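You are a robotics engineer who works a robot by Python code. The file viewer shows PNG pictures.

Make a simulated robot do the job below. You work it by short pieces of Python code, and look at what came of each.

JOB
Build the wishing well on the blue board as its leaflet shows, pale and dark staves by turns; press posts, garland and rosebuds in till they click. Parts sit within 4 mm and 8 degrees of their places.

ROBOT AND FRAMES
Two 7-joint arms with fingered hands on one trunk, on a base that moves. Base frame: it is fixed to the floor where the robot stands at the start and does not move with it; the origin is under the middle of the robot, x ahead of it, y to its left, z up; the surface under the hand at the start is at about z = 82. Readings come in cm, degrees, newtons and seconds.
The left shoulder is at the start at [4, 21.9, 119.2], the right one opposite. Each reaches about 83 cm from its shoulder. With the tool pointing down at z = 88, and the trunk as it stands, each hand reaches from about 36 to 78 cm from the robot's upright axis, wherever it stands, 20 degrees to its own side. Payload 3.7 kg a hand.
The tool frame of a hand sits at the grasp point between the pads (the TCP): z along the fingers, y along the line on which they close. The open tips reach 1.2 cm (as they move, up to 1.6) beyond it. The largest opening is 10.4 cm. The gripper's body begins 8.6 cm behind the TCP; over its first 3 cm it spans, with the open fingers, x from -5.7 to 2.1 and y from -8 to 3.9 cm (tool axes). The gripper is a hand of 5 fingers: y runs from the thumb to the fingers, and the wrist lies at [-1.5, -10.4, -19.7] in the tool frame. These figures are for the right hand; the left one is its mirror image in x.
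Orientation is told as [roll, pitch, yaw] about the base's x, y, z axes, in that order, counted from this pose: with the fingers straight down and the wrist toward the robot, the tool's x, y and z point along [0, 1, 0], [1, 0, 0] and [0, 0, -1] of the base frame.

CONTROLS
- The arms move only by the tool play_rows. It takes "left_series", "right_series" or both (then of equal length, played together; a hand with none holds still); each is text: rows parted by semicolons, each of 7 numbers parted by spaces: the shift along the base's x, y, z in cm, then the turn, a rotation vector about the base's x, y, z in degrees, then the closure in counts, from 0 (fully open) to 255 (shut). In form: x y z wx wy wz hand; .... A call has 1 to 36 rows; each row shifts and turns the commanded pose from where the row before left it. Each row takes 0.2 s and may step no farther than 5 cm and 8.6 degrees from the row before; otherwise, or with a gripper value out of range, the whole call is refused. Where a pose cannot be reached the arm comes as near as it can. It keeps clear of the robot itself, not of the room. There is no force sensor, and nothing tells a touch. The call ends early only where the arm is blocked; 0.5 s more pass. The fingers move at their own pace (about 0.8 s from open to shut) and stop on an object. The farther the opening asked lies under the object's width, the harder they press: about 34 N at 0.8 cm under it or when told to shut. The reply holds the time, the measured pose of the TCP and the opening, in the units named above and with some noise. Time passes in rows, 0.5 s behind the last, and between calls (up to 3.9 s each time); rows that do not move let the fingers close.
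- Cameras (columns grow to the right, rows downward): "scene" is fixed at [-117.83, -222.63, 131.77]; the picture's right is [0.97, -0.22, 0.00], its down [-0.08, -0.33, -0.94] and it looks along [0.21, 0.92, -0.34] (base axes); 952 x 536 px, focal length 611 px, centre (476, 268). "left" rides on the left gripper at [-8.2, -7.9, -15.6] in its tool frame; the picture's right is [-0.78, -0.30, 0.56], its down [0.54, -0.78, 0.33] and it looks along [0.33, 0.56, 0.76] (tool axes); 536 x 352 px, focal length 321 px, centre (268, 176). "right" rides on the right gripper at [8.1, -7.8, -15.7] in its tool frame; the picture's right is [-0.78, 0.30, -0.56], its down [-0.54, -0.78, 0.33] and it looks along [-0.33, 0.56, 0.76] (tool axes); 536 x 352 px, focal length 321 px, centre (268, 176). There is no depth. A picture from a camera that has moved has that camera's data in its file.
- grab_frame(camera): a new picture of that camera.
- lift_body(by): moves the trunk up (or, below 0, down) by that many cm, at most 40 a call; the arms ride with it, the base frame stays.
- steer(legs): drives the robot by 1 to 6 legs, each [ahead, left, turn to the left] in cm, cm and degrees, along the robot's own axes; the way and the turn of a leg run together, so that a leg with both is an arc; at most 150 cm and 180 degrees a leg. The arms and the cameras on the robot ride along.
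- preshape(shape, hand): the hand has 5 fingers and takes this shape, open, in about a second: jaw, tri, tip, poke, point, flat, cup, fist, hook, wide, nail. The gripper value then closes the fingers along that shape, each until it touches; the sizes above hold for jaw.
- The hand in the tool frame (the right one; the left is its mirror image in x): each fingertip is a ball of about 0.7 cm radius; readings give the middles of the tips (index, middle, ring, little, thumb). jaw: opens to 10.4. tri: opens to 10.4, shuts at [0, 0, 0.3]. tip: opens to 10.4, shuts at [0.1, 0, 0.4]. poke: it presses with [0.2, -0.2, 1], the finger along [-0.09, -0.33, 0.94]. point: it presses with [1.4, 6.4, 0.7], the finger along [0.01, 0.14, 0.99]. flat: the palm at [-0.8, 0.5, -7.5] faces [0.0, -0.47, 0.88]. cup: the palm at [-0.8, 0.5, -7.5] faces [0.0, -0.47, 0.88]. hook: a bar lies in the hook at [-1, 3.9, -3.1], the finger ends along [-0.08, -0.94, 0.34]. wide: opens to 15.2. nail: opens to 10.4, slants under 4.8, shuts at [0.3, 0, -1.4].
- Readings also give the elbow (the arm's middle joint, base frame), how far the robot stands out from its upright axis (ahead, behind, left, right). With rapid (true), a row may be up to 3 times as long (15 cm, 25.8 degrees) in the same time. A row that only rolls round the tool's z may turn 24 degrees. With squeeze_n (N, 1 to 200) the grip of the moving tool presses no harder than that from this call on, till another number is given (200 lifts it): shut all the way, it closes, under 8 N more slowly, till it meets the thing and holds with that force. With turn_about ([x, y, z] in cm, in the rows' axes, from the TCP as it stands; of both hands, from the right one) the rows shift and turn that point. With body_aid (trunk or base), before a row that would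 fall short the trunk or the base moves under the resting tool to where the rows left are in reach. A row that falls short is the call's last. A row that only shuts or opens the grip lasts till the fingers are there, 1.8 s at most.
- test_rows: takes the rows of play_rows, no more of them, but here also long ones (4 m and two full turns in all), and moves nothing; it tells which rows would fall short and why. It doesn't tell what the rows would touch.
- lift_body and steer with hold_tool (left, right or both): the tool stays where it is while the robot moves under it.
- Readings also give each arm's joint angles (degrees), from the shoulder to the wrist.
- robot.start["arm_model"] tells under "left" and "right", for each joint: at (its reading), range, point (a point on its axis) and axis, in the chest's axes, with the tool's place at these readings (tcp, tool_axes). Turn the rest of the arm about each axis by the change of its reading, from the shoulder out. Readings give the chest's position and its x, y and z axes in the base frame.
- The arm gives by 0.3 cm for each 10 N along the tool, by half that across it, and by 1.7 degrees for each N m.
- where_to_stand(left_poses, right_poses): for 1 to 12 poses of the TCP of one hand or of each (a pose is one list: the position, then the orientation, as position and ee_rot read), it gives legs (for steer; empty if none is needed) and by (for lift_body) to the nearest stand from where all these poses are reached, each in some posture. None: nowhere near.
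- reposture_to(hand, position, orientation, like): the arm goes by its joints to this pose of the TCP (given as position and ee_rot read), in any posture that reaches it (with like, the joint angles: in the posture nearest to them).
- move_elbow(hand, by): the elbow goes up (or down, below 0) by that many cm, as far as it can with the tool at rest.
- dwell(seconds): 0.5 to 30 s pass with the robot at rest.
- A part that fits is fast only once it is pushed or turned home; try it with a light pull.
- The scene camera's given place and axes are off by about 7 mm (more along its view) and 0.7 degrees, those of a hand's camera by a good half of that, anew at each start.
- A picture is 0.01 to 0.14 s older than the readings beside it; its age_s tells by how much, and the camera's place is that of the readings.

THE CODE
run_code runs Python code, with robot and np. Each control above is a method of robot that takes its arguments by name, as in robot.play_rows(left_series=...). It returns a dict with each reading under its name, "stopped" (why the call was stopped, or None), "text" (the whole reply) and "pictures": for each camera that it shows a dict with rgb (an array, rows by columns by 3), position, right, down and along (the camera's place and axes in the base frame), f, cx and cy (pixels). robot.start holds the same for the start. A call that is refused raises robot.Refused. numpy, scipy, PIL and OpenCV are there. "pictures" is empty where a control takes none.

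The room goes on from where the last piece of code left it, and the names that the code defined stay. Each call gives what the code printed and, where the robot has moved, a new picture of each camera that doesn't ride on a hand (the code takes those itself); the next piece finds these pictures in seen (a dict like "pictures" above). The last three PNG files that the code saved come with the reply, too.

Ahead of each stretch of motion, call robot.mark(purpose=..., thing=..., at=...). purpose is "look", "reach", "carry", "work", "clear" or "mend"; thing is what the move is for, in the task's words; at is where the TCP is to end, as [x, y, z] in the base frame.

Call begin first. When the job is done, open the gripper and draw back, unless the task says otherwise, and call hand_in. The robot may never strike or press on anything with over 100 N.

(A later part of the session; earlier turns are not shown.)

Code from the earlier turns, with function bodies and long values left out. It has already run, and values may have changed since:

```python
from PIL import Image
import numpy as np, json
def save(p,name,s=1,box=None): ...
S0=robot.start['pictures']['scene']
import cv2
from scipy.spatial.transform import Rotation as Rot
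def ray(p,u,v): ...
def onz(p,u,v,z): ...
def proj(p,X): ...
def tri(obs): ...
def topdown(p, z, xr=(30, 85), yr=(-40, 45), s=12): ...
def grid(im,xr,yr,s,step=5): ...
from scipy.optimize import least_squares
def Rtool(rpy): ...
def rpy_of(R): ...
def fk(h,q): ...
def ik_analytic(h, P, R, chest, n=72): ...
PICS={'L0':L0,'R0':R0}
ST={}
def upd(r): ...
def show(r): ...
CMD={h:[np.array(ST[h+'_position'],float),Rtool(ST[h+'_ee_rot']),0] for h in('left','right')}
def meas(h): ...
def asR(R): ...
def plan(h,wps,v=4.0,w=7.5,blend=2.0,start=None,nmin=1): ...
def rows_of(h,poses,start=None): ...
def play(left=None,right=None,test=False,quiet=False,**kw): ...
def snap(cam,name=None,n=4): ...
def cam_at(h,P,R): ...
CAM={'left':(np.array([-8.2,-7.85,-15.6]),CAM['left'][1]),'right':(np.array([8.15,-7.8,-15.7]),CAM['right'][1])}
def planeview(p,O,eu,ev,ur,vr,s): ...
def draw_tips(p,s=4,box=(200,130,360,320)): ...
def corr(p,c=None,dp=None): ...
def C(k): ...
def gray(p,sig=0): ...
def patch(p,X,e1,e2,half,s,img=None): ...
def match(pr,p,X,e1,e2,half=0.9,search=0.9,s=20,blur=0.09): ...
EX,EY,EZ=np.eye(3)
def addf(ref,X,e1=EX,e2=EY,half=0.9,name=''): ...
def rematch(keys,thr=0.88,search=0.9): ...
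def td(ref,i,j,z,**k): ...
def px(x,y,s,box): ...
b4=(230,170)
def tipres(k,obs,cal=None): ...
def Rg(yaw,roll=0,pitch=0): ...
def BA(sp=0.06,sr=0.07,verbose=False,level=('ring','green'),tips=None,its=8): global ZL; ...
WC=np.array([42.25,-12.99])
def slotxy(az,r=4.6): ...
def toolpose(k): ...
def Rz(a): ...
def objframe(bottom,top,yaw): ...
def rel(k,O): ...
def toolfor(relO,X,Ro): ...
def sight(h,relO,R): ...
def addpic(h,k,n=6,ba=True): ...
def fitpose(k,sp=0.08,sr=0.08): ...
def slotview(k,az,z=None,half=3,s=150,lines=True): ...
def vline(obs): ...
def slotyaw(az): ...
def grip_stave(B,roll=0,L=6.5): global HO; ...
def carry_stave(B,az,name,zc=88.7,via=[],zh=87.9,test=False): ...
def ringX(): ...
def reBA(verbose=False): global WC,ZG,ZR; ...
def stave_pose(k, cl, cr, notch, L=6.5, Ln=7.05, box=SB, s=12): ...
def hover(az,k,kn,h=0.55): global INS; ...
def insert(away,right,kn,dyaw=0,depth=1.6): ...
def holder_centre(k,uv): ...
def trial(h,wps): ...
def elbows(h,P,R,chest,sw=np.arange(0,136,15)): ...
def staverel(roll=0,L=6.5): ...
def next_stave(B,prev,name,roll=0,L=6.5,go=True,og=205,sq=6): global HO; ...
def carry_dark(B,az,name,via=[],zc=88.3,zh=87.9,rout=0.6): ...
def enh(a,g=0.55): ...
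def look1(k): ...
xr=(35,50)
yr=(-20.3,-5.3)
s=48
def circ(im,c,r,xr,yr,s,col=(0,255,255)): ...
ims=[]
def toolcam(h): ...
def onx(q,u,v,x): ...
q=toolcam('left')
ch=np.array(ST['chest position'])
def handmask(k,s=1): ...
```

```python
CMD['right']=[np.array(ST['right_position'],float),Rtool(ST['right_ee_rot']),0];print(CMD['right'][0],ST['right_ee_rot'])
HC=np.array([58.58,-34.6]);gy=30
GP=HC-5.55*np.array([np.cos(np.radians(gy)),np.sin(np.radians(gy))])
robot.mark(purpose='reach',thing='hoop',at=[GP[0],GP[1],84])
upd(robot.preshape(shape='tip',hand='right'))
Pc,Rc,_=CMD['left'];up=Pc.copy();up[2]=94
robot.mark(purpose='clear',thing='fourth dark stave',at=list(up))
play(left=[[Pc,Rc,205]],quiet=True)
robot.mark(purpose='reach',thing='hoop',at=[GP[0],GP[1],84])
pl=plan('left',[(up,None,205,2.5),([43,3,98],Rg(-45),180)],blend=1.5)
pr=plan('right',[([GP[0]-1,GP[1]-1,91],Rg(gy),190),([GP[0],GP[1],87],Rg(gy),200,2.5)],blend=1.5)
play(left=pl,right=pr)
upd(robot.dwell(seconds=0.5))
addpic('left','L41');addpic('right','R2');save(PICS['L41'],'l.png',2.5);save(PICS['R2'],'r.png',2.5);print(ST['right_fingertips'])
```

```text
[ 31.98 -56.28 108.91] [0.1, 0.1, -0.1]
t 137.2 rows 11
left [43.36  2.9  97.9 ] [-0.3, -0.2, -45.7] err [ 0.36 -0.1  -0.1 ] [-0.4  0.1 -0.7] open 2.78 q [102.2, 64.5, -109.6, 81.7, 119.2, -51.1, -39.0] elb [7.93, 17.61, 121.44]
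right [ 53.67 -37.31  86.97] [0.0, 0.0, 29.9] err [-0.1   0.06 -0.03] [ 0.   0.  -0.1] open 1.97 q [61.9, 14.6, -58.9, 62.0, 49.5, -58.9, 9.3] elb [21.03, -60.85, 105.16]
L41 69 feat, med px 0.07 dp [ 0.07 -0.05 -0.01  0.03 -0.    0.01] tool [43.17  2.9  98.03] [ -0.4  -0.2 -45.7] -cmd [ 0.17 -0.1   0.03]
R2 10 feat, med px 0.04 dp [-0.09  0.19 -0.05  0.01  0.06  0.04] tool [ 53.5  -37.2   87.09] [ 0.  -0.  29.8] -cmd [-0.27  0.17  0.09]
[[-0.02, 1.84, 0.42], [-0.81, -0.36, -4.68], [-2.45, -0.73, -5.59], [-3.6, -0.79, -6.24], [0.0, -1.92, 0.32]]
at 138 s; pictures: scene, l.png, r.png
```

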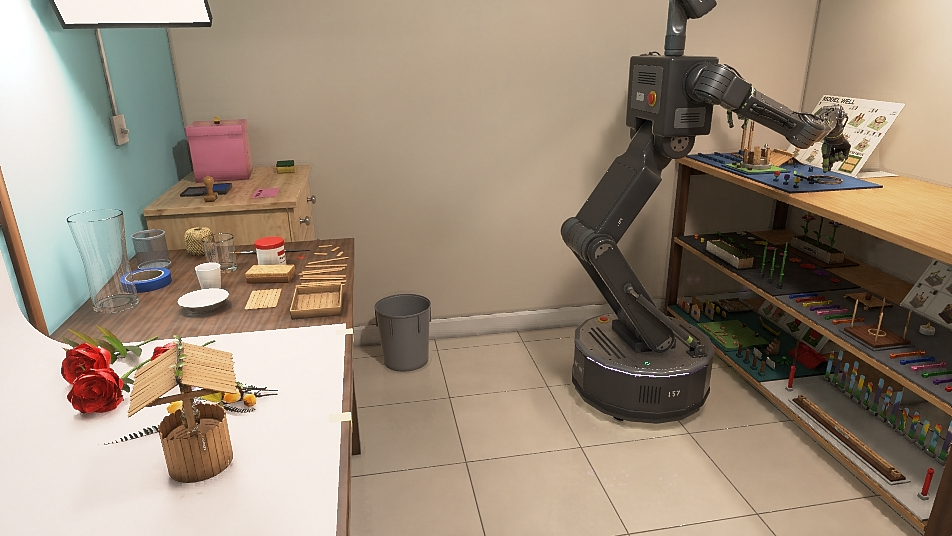

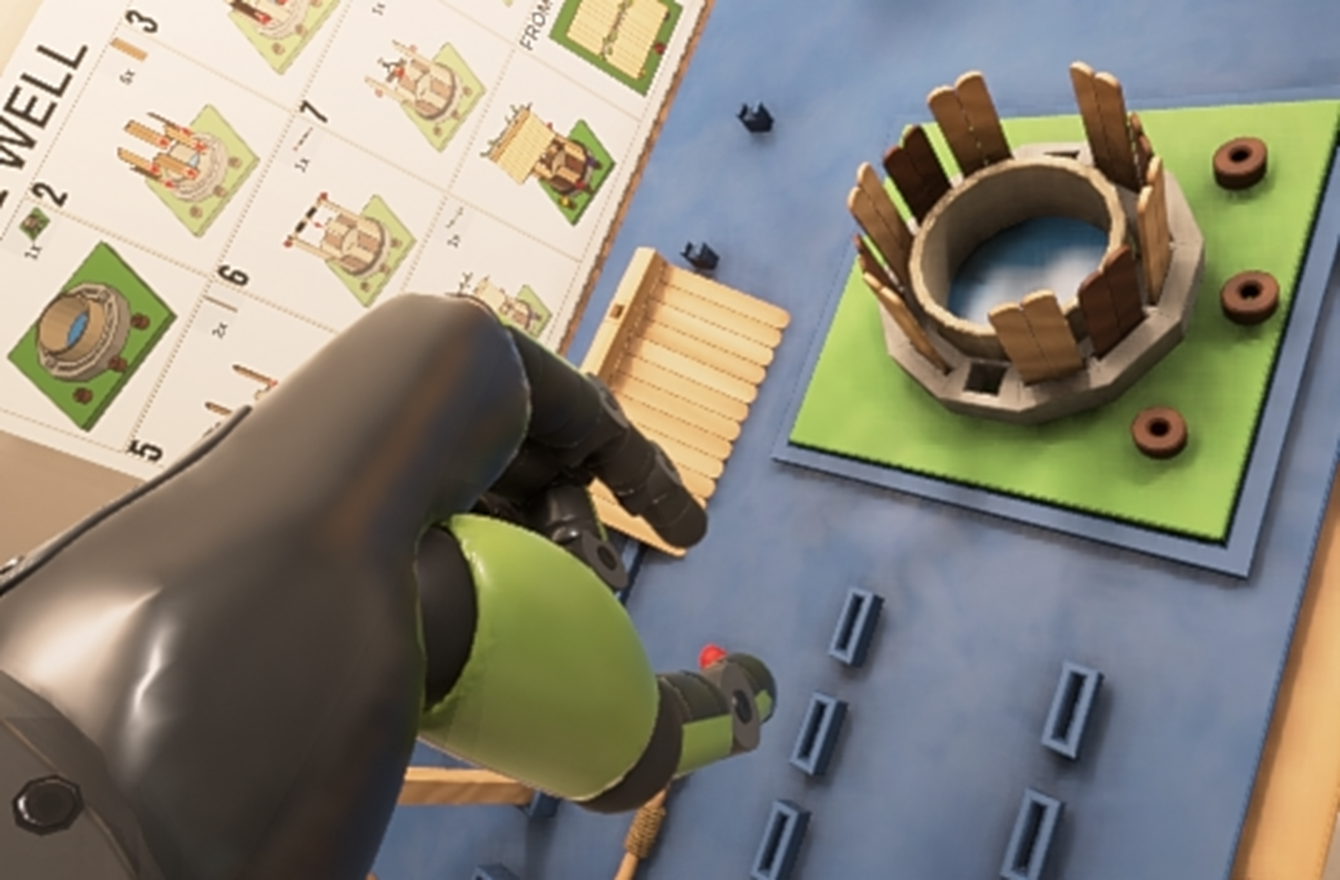

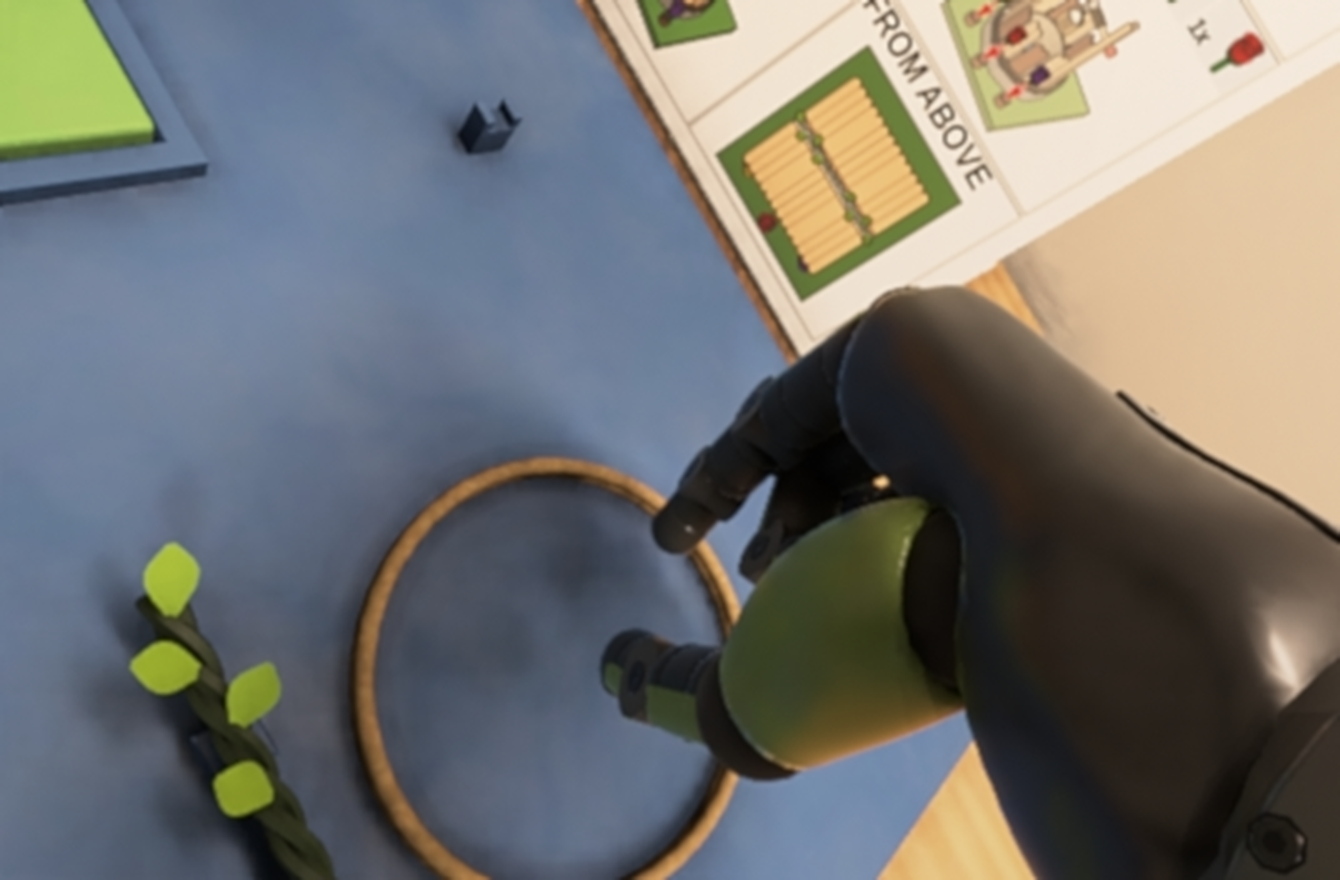

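```python
def overlay(k,polys,s=2.5,box=None,col=(0,255,255),gam=1):
    p=C(k);box=box or (0,0,536,352)
    im=np.array(Image.fromarray(enh(p['rgb'],gam)).crop(box).resize((int((box[2]-box[0])*s),int((box[3]-box[1])*s)),Image.LANCZOS))
    for X in polys:
        uv=(proj(p,np.atleast_2d(X))-box[:2])*s
        if len(uv)==1: cv2.drawMarker(im,tuple(int(a) for a in uv[0]),col,cv2.MARKER_CROSS,12,1)
        else: cv2.polylines(im,[np.round(uv*16).astype(np.int32)],False,col,1,cv2.LINE_AA,4)
    return im
def ring3(c,r,R=np.eye(3)):
    a=np.radians(np.arange(0,361,5));return np.array(c)+(np.stack([r*np.cos(a),r*np.sin(a),0*a],1))@R.T
save(overlay('R2',[ring3([*HC,83.45],5.55),[*GP,83.45]]),'r.png')
save(overlay('R1',[ring3([*HC,83.45],5.55),[*GP,83.45]]),'l.png')
print(C('R2')['position'],GP)
```

```text
[ 42.49482035 -34.08168418 102.89754743] [ 53.77355901 -37.375     ]
at 138 s; pictures: r.png, l.png
```

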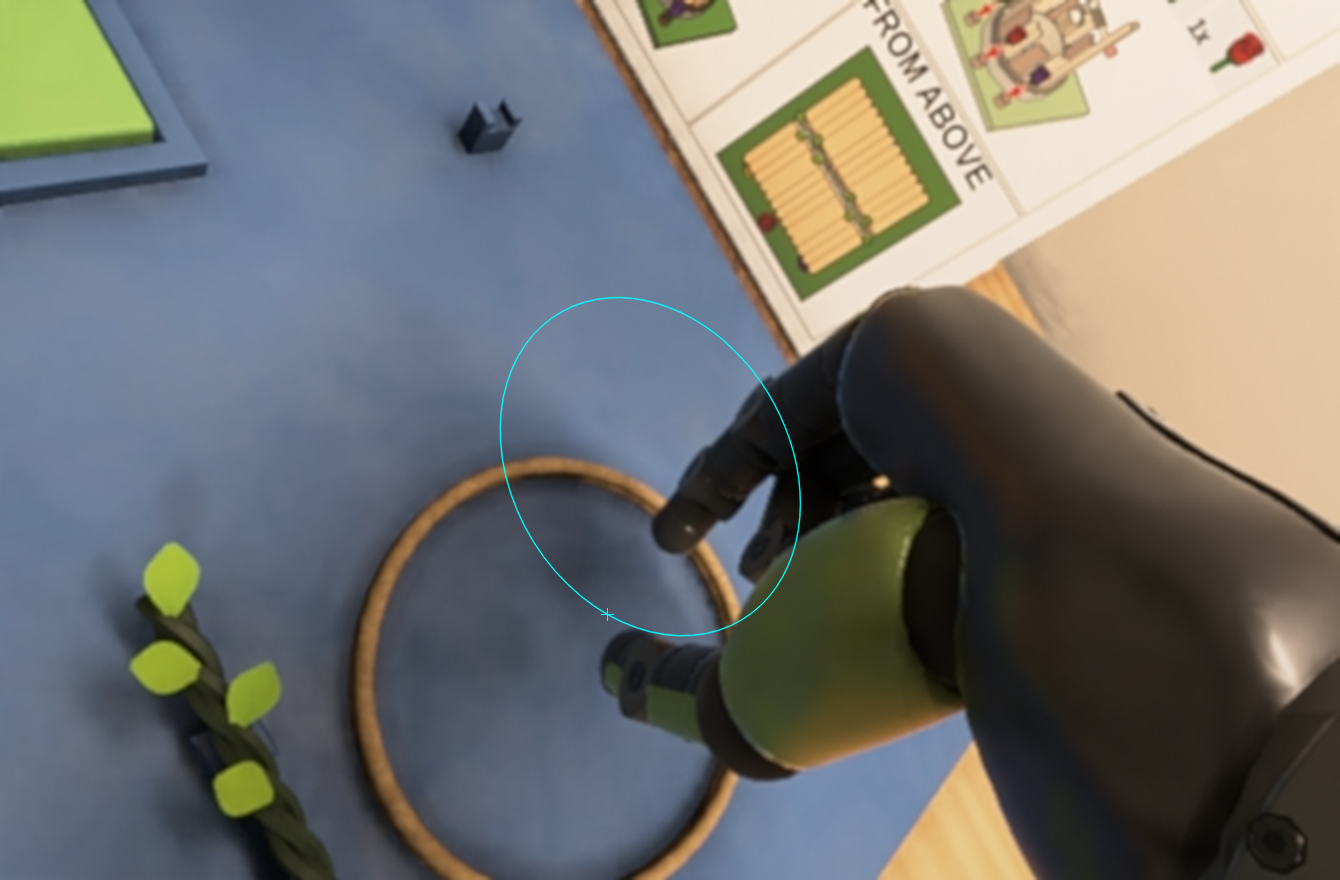

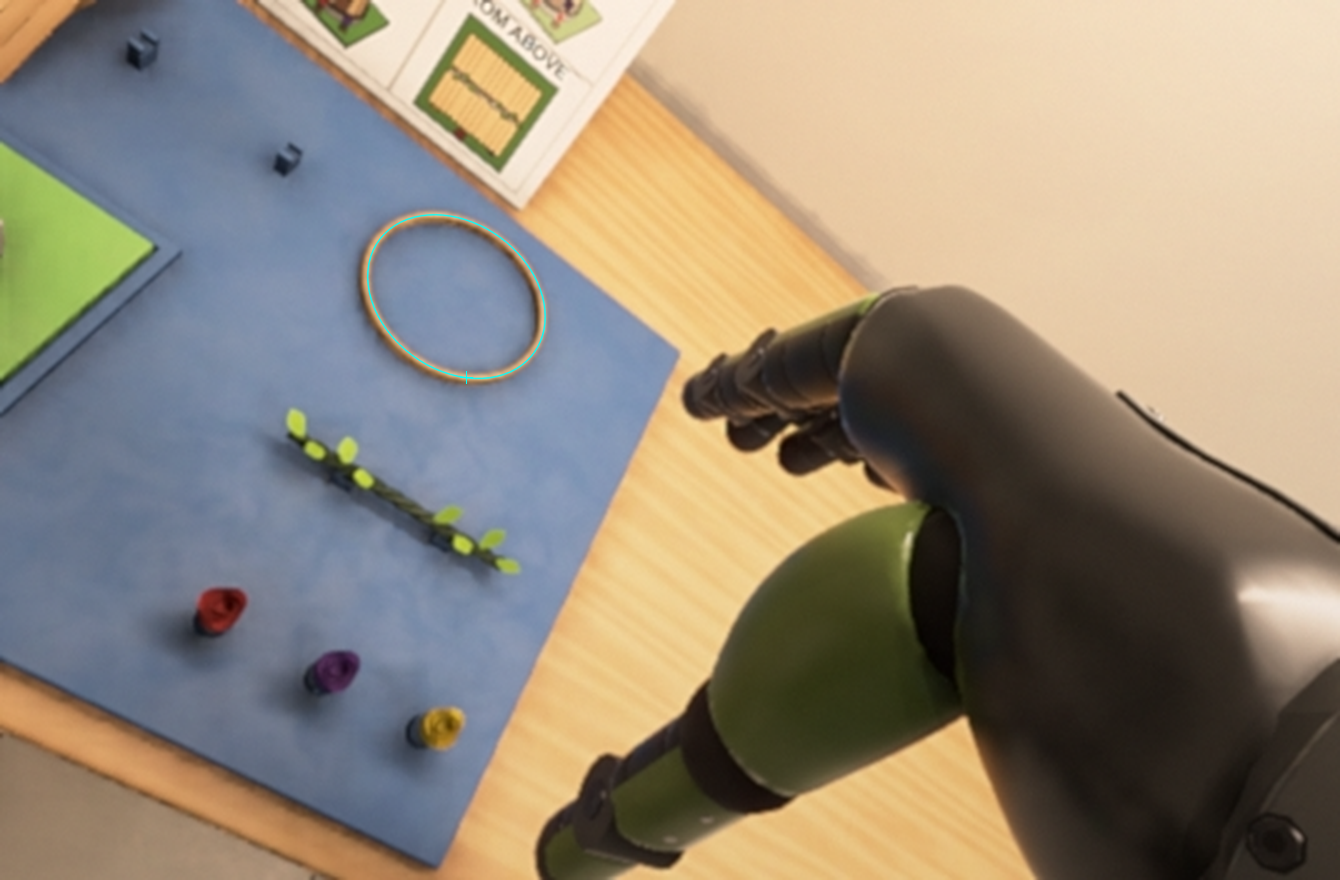

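```python
save(np.vstack([overlay(k,[ring3([*HC,83.45],5.55)],s=2.5,box=(200,0,536,120)) for k in('L29','L38','L40')]),'l.png')
S1=snap('scene','S1',n=6)
save(np.vstack([np.array(Image.fromarray(p['rgb']).crop((760,130,900,200)).resize((1120,560),Image.LANCZOS)) for p in(S0,S1)]),'s.png')
xr=(40,67);yr=(-48,-24);s=36
save(grid(topdown(C('R2'),83.45,xr,yr,s),xr,yr,s,1),'r.png')
print(ST['chest position'],ST['trunk travel left (down, up)'])
```

```text
[-10.76, -32.21, 119.01] [-42.9, 4.3]
at 138 s; pictures: l.png, s.png, r.png
```

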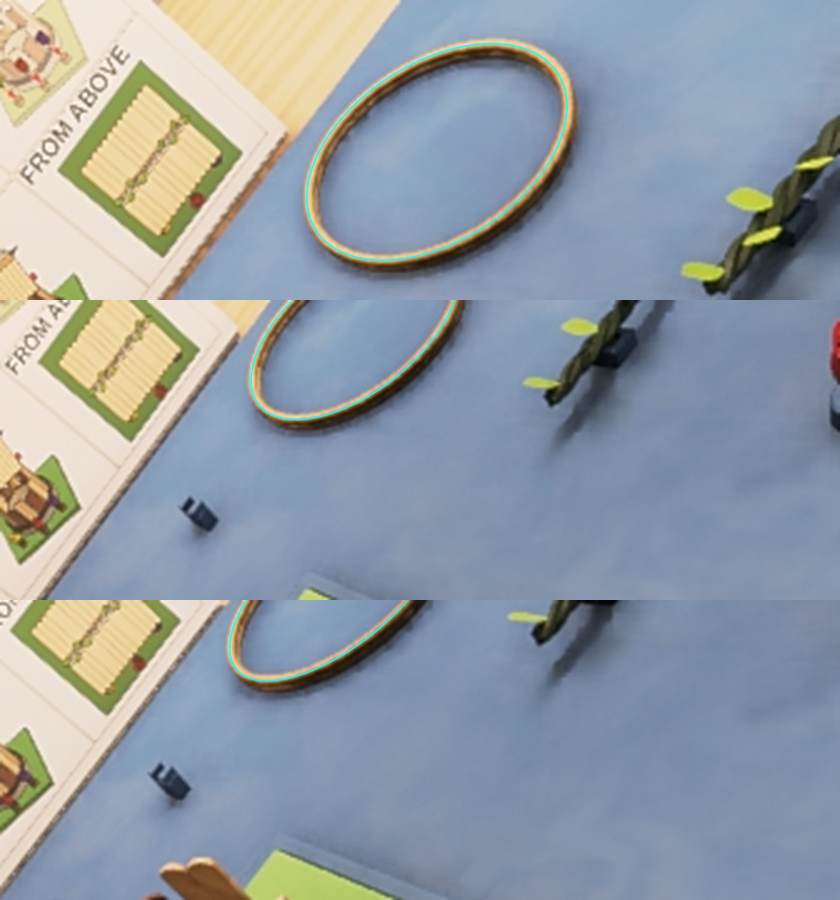

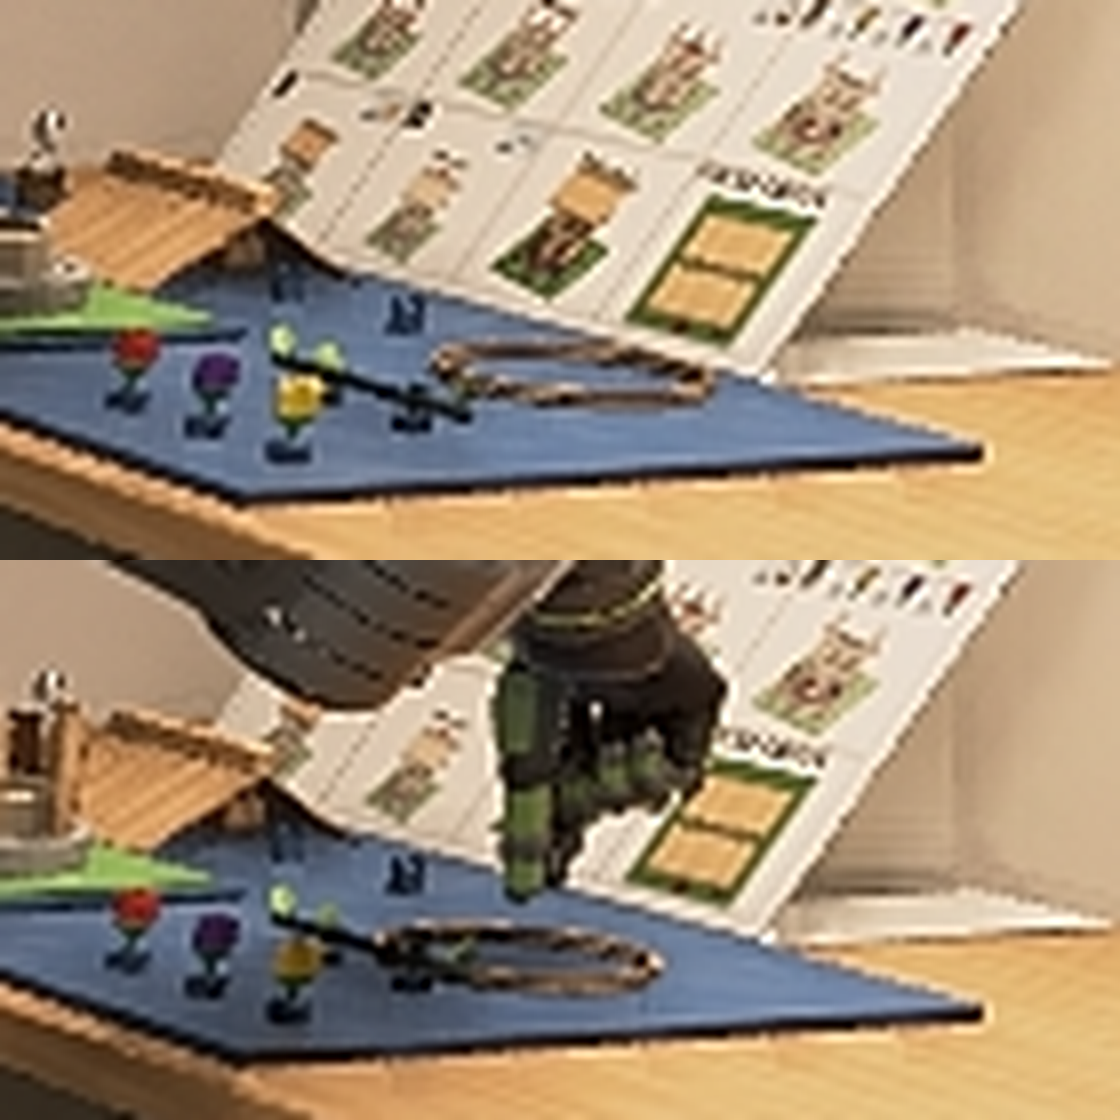

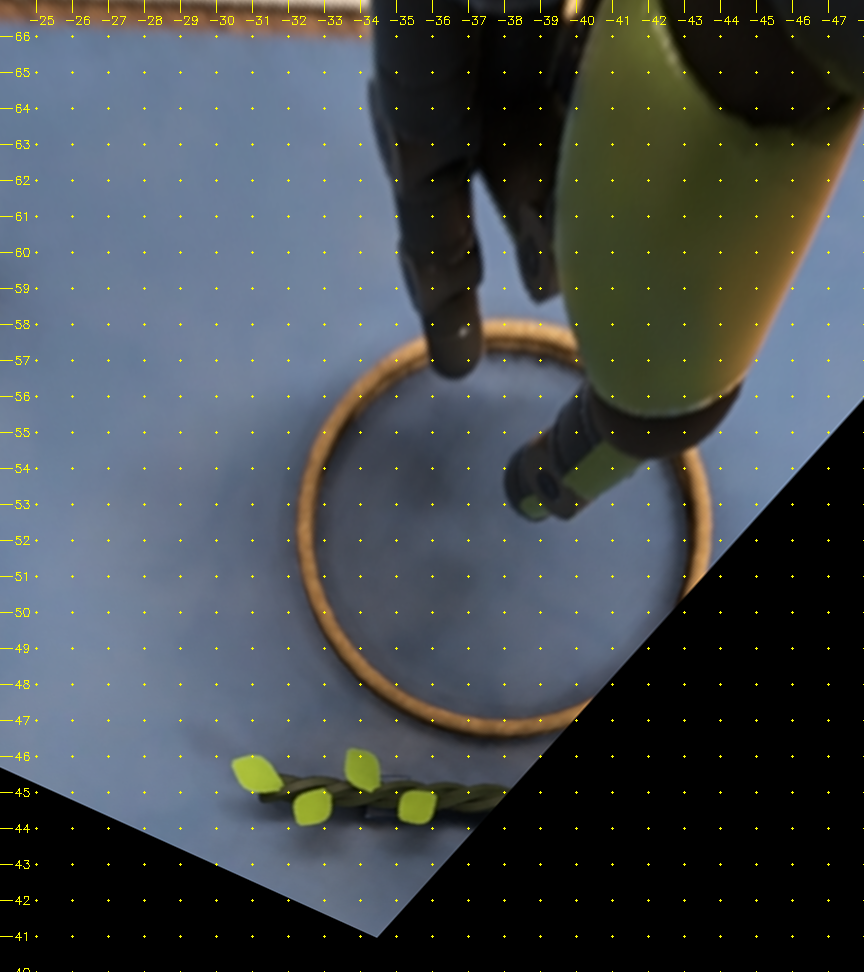

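```python
for k in('R0','R2'):
    if 'tcp' in PICS[k]:
        p=PICS[k];P,R=p['tcp'];print(k,(R.T@(p['position']-P)).round(2),(R.T@np.array([p['right'],p['down'],p['along']]).T).round(4).ravel())
CAM['right']=(np.array([8.15,-7.8,-15.7]),CAM['right'][1])
reBA()
print(tipres('R2',[(0,(677/2.5,527/2.5)),(4,(630/2.5,660/2.5))]))
def fit_hoop(ks,c0,z=None,R0_=np.eye(3),free=False,r=5.55,verbose=True):
    # fits the bright top cord's centre line
    from scipy.ndimage import map_coordinates
    x=np.array([*c0,0,0.]) 
    for it in range(4):
        obs=[]
        Rr=Rot.from_rotvec([x[3],x[4],0],degrees=True).as_matrix()@R0_
        for k in ks:
            p=C(k);a=p['rgb'].astype(float);sc=cv2.GaussianBlur(a[...,0]-a[...,2],(0,0),0.8)
            X=ring3(x[:3],r,Rr)[:-1];uv=proj(p,X);t=np.roll(uv,-1,0)-np.roll(uv,1,0);n=np.stack([-t[:,1],t[:,0]],1);n/=np.linalg.norm(n,axis=1)[:,None]
            s=np.arange(-7,7.1,.25) if it<2 else np.arange(-4,4.1,.25)
            for i in range(len(X)):
                Q=uv[i]+s[:,None]*n[i]-0.5
                if Q.min()<0 or Q[:,0].max()>535 or Q[:,1].max()>351: continue
                v=map_coordinates(sc,[Q[:,1],Q[:,0]],order=1);g=map_coordinates(a[...,0]-a[...,1],[Q[:,1],Q[:,0]],order=1);j=v.argmax()
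                if v[j]<45 or g[j]<15 or j in(0,len(s)-1): continue
                w=np.clip(v-0.7*v[j],0,None);obs.append((p,i,uv[i]+n[i]*(w@s/w.sum()),n[i]))
        def res(y):
            y=np.array(y);yy=y if free else np.array([y[0],y[1],x[2],0,0])
            X=ring3(yy[:3],r,Rot.from_rotvec([yy[3],yy[4],0],degrees=True).as_matrix()@R0_)
            return np.array([(proj(p,X[i])-q)@n for p,i,q,n in obs])
        o=least_squares(res,x if free else x[:2],loss='soft_l1',f_scale=0.5);x[:len(o.x)]=o.x
    if verbose: print('hoop',x.round(2),'n',len(obs),'med px %.2f'%np.median(abs(o.fun)))
    return x[:3],Rot.from_rotvec([x[3],x[4],0],degrees=True).as_matrix()@R0_
HC=fit_hoop(['R2'],[52.37,-38.0,83.45])[0][:2]
gy=60;GP=HC-5.55*np.array([np.cos(np.radians(gy)),np.sin(np.radians(gy))]);print(GP)
robot.mark(purpose='reach',thing='hoop (it has shifted)',at=[GP[0],GP[1],83.9])
play(right=plan('right',[([GP[0],GP[1],86.3],Rg(gy),200)],blend=1))
upd(robot.dwell(seconds=0.5));addpic('right','R3')
H=fit_hoop(['R3'],[*HC,83.45]);save(overlay('R3',[ring3(H[0],5.55),[*GP,83.45]]),'r.png')
```

```text
R2 [  8.1   -7.83 -15.82] [-0.7766 -0.534  -0.3342  0.2948 -0.7769  0.5563 -0.5568  0.3335  0.7607]
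median px 0.04 cal [-0.58 -0.05  0.12  0.27 -0.11  0.37 -0.1   0.05 -0.22  0.34 -0.11  0.31] 
sd [0.06 0.04 0.07 0.05 0.04 0.05 0.09 0.08 0.09 0.09 0.09 0.08] levels [85.35 83.71]
WC [ 42.42 -12.78] 85.35 [0. 0. 0.]
[[3.72842507 1.20338389]
 [4.58823306 2.4192428 ]]
hoop [ 52.36 -38.03  83.45   0.     0.  ] n 48 med px 0.27
[ 49.58398099 -42.83832457]
t 139.1 rows 5
right [ 49.57 -42.74  86.48] [-0.1, 0.1, 60.2] err [-0.01  0.1   0.18] [-0.1 -0.   0.2] open 1.97 q [59.7, 24.2, -55.7, 63.8, 76.4, -63.0, -34.7] elb [18.98, -65.9, 105.21]
R3 23 feat, med px 0.08 dp [ 0.02  0.    0.01  0.01  0.01 -0.  ] tool [ 49.56 -42.74  86.52] [ 0.1 -0.  60. ] -cmd [-0.02  0.09  0.22]
hoop [ 52.38 -38.02  83.45   0.     0.  ] n 48 med px 0.30
at 140 s; pictures: scene, r.png
```

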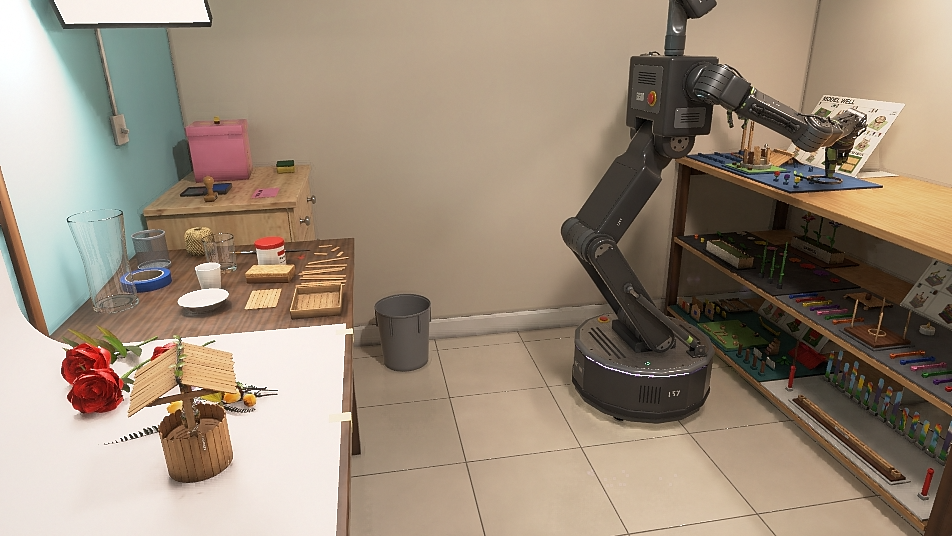

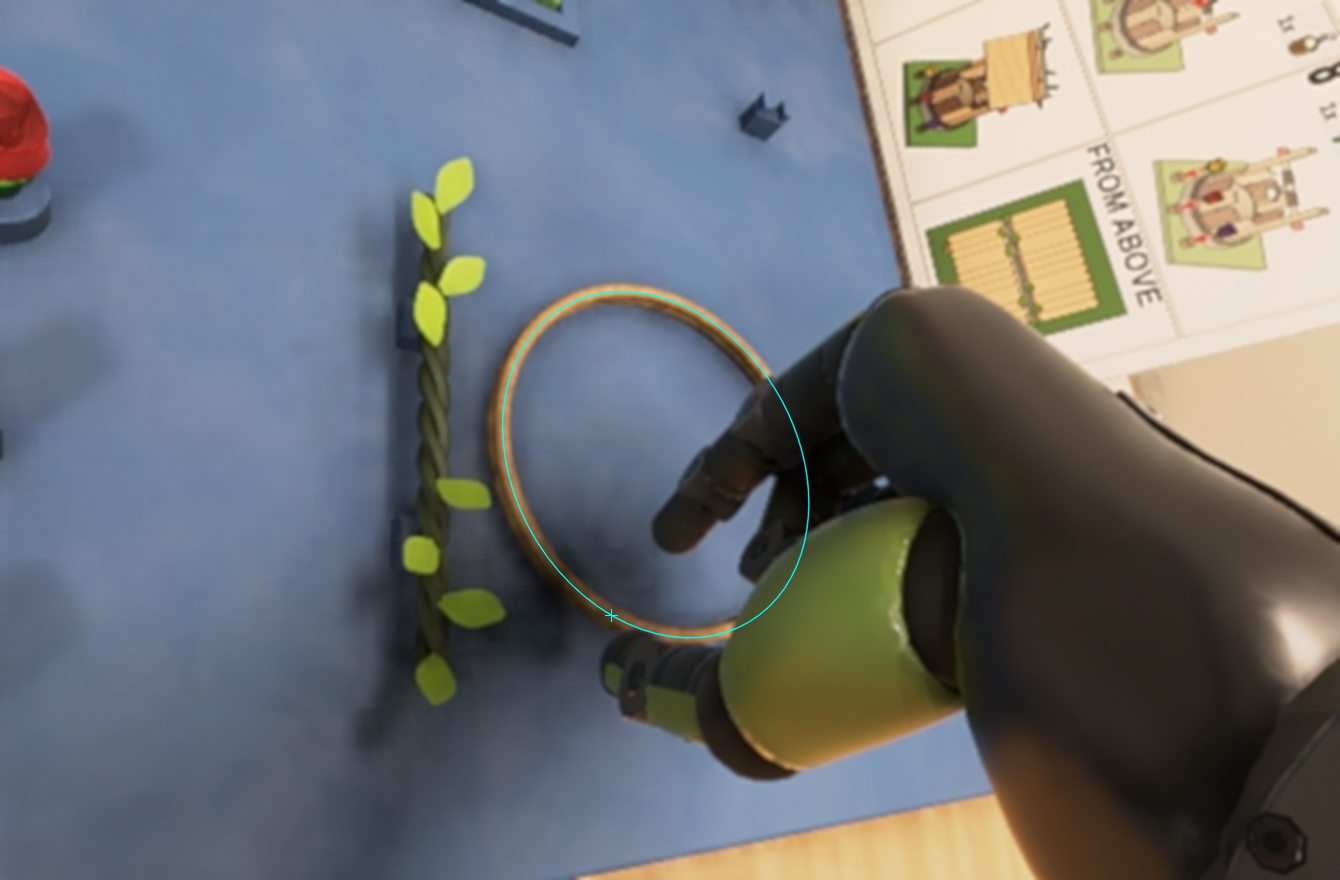

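```python
Pg=np.array([GP[0]+0.05,GP[1]-0.05,83.75])
pl=plan('right',[(Pg+[0,0,0.5],None,205),(Pg,None,212,0.5)],v=1.5,blend=0.5);pl+=[[Pg,pl[-1][1],255]]
play(right=pl,squeeze_n=7);print(ST['right_fingertips'][0],ST['right_fingertips'][4])
addpic('right','R4');save(overlay('R4',[ring3([*HC,83.45],5.55)],s=4,box=(170,90,350,320),gam=.7),'l.png')
robot.mark(purpose='carry',thing='hoop',at=[42.2,-18.3,87.8])
play(right=plan('right',[(Pg+[0,0,2.4],None,255)],v=0.8,blend=0.5));print(ST['right_fingertips'][0],ST['right_fingertips'][4])
addpic('right','R5');save(overlay('R5',[ring3([*HC,85.85],5.55)],s=4,box=(170,90,350,320),gam=.7),'r.png')
```

```text
t 141.6 rows 4
right [ 49.71 -42.89  83.98] [0.0, 0.2, 60.0] err [ 0.08 -0.    0.23] [-0.2  0.1 -0. ] open 1.19 q [58.2, 22.6, -55.7, 60.0, 76.2, -60.9, -37.6] elb [19.07, -64.97, 104.49]
[0.29, 0.58, 0.17] [0.07, -1.01, 0.18]
R4 18 feat, med px 0.07 dp [ 0.03 -0.02  0.04  0.01 -0.02 -0.03] tool [ 49.74 -42.79  84.04] [-0.   0.  59.9] -cmd [0.11 0.09 0.29]
t 142.8 rows 4
right [ 49.63 -42.73  86.27] [0.0, 0.1, 60.2] err [-0.    0.16  0.12] [-0.1  0.   0.2] open 0.96 q [59.5, 23.8, -55.2, 63.2, 76.0, -63.2, -35.0] elb [19.38, -65.74, 105.01]
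[0.13, 0.66, 0.18] [0.01, -0.81, 0.14]
R5 23 feat, med px 0.07 dp [-0.03 -0.04  0.01  0.08  0.03 -0.02] tool [ 49.69 -42.74  86.25] [-0.1  0.  60. ] -cmd [0.05 0.14 0.1 ]
at 143 s; pictures: scene, l.png, r.png
```

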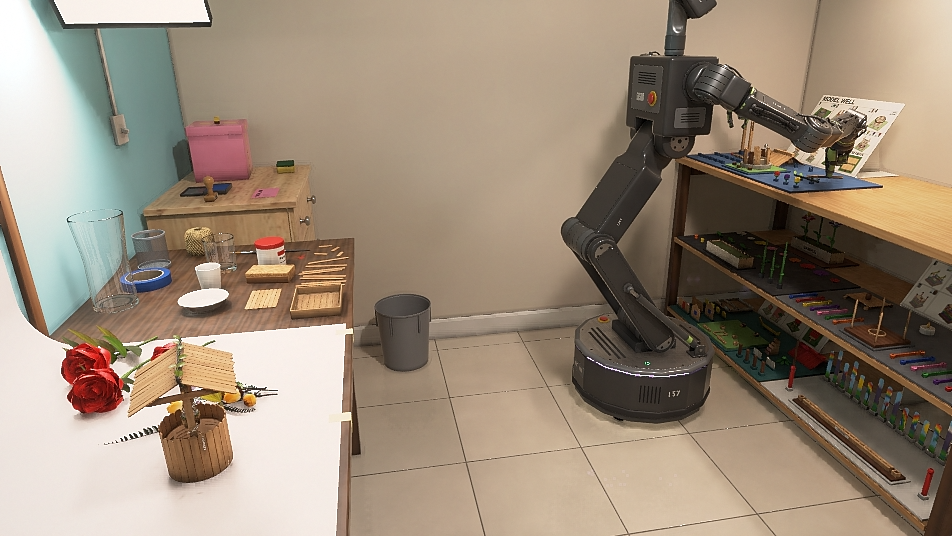

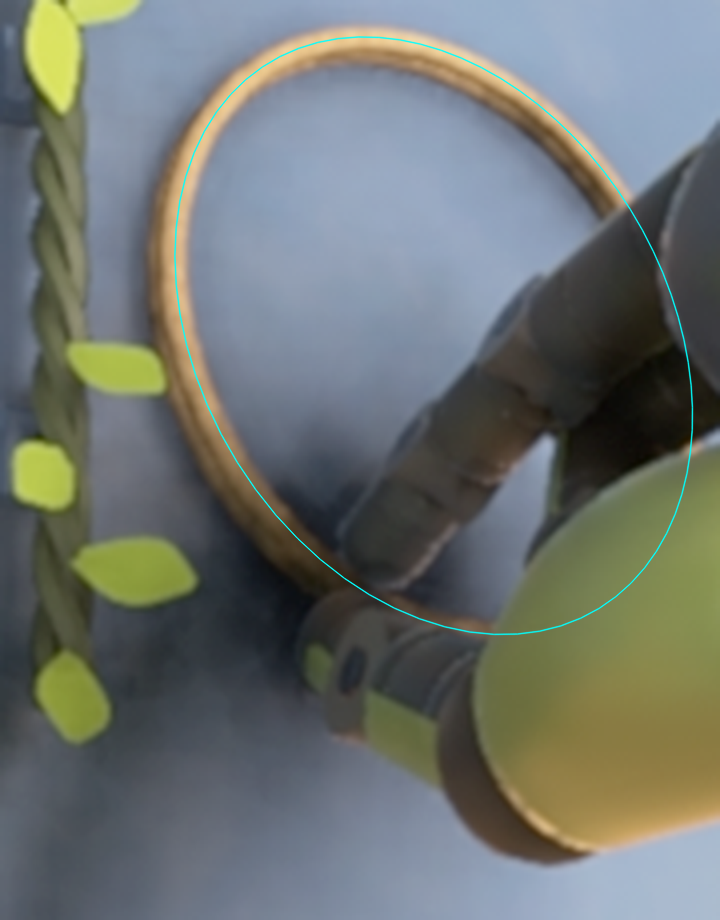

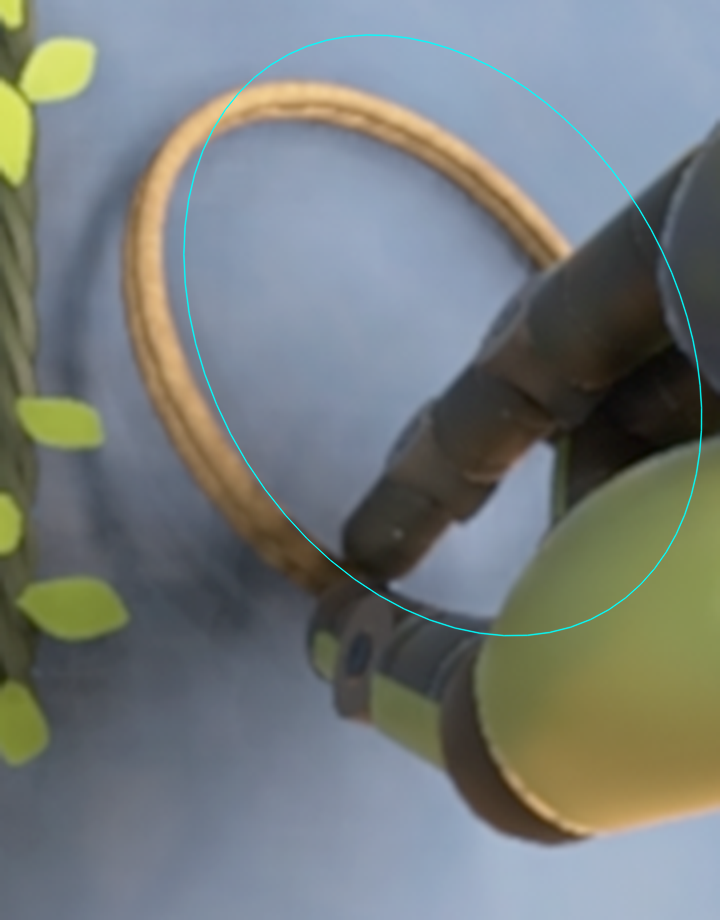

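```python
gd=np.array([np.cos(np.radians(gy)),np.sin(np.radians(gy)),0]);gt=np.cross(EZ,gd)
Hh=fit_hoop(['R5'],[52.2,-38.1,84.6],R0_=Rot.from_rotvec(gt*12,degrees=True).as_matrix(),free=True)
def hoopinfo(H):
    X=ring3(H[0],5.55,H[1]);n=H[1][:,2];print('centre',H[0].round(2),'normal',n.round(3),'tilt %.1f'%np.degrees(np.arccos(n[2])),'low',X[X[:,2].argmin()].round(2),'high',X[X[:,2].argmax()].round(2))
hoopinfo(Hh)
save(overlay('R5',[ring3(Hh[0],5.55,Hh[1])],s=4,box=(170,90,350,320),gam=.7),'r.png')
S2=snap('scene','S2',n=8);save(S2,'s.png',12,(795,155,865,195))
save(enh(PICS['R5']['rgb'],.55),'l.png',12,(225,200,305,280))
```

```text
hoop [ 51.85 -38.47  85.22  -1.56  -0.7 ] n 37 med px 0.10
centre [ 51.85 -38.47  85.22] normal [0.092 0.207 0.974] tilt 13.1 low [ 54.15 -33.58  83.96] high [ 49.55 -43.36  86.47]
at 143 s; pictures: r.png, s.png, l.png
```

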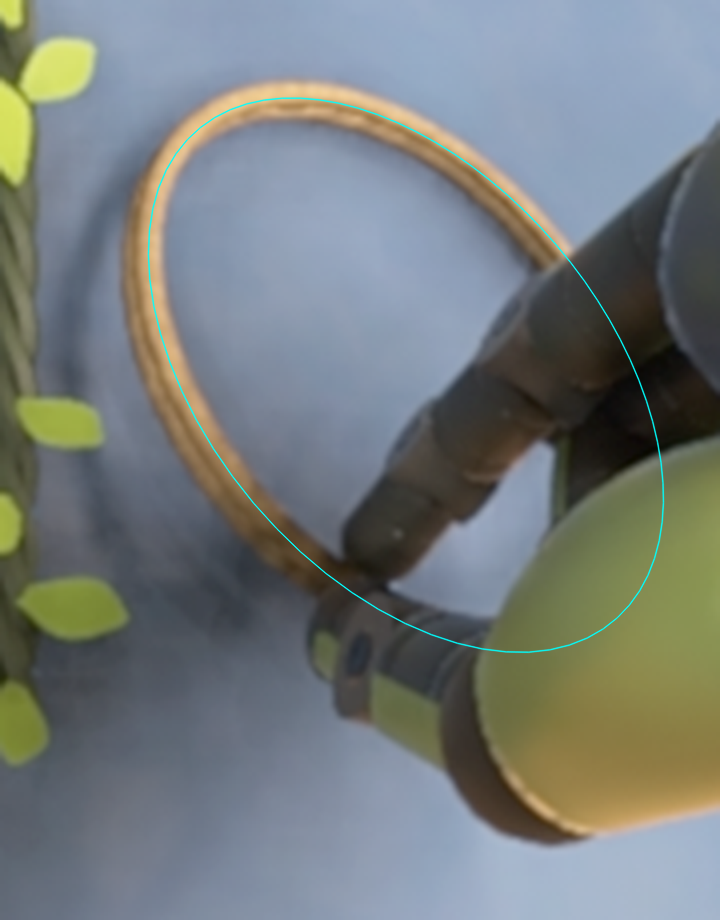

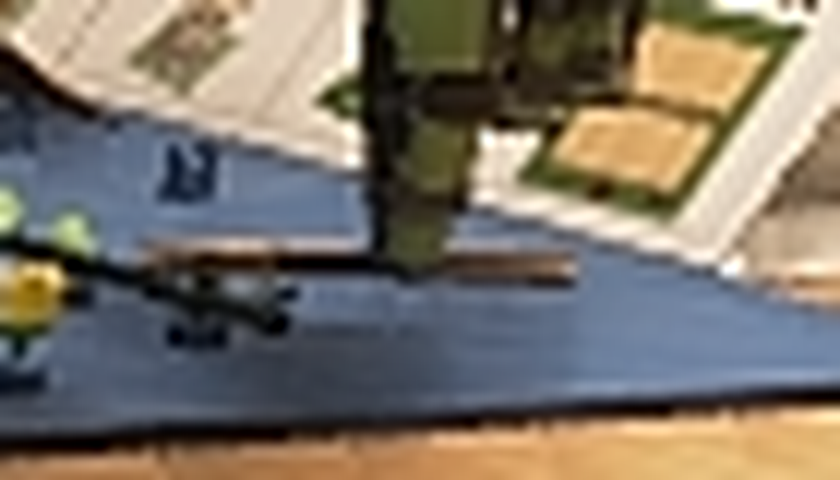

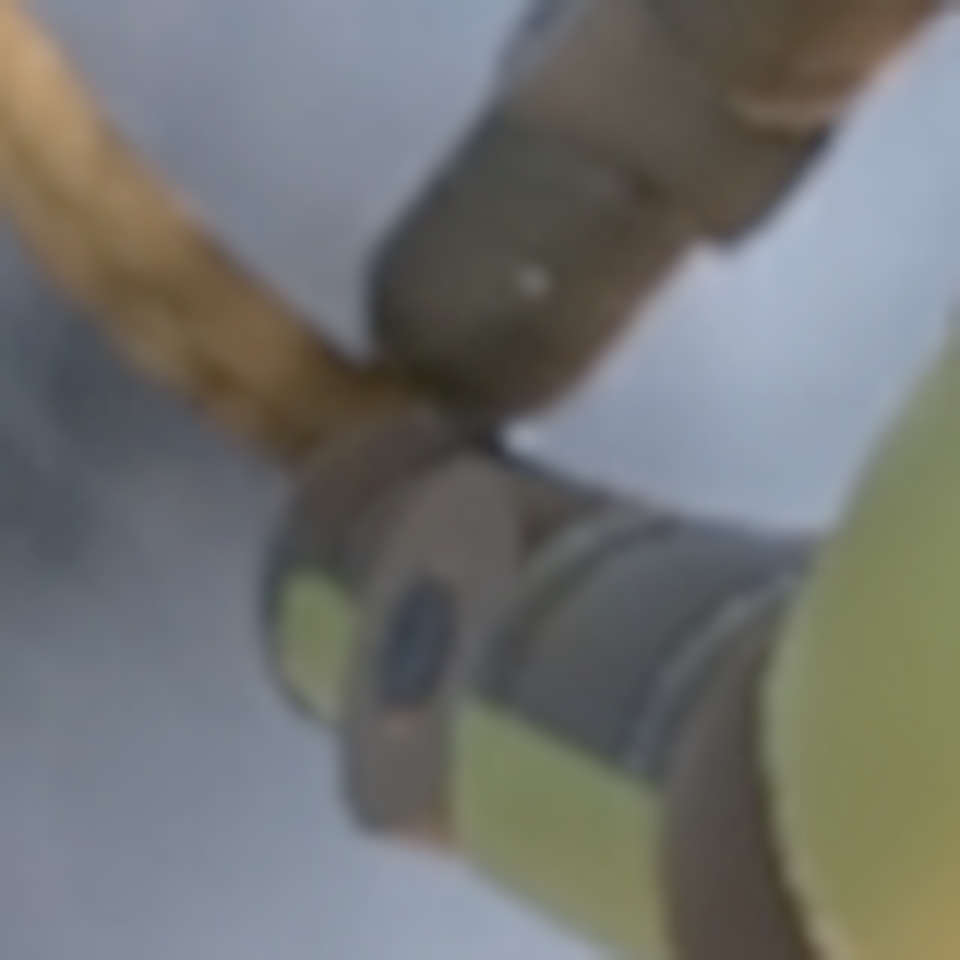

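```python
play(right=plan('right',[(Pg+[0,0,4.2],None,255)],v=0.7,blend=0.5));print(ST['right_fingertips'][0],ST['right_fingertips'][4])
addpic('right','R6');Hh=fit_hoop(['R6'],Hh[0]+[0,0,1.5],R0_=Hh[1],free=True);hoopinfo(Hh)
save(overlay('R6',[ring3(Hh[0],5.55,Hh[1])],s=4,box=(170,90,350,320),gam=.7),'r.png')
S2=snap('scene','S2',n=8);save(S2,'s.png',12,(795,155,865,195))
```

```text
t 143.7 rows 3
right [ 49.46 -42.96  88.05] [0.1, 0.0, 60.2] err [-0.17 -0.07  0.1 ] [0.  0.1 0.2] open 0.95 q [60.6, 24.7, -54.7, 65.3, 76.0, -65.0, -33.2] elb [19.36, -66.21, 105.83]
[0.19, 0.54, 0.22] [0.01, -0.81, 0.14]
R6 29 feat, med px 0.08 dp [ 0.06  0.12  0.02  0.05  0.01 -0.01] tool [ 49.51 -42.85  88.08] [ 0.1  0.  59.9] -cmd [-0.13  0.04  0.13]
hoop [ 49.2  -41.35  90.82 -12.74   8.45] n 33 med px 0.52
centre [ 49.2  -41.35  90.82] normal [0.23  0.414 0.881] tilt 28.3 low [ 51.64 -37.11  88.2 ] high [ 46.76 -45.58  93.45]
at 144 s; pictures: scene, r.png, s.png
```

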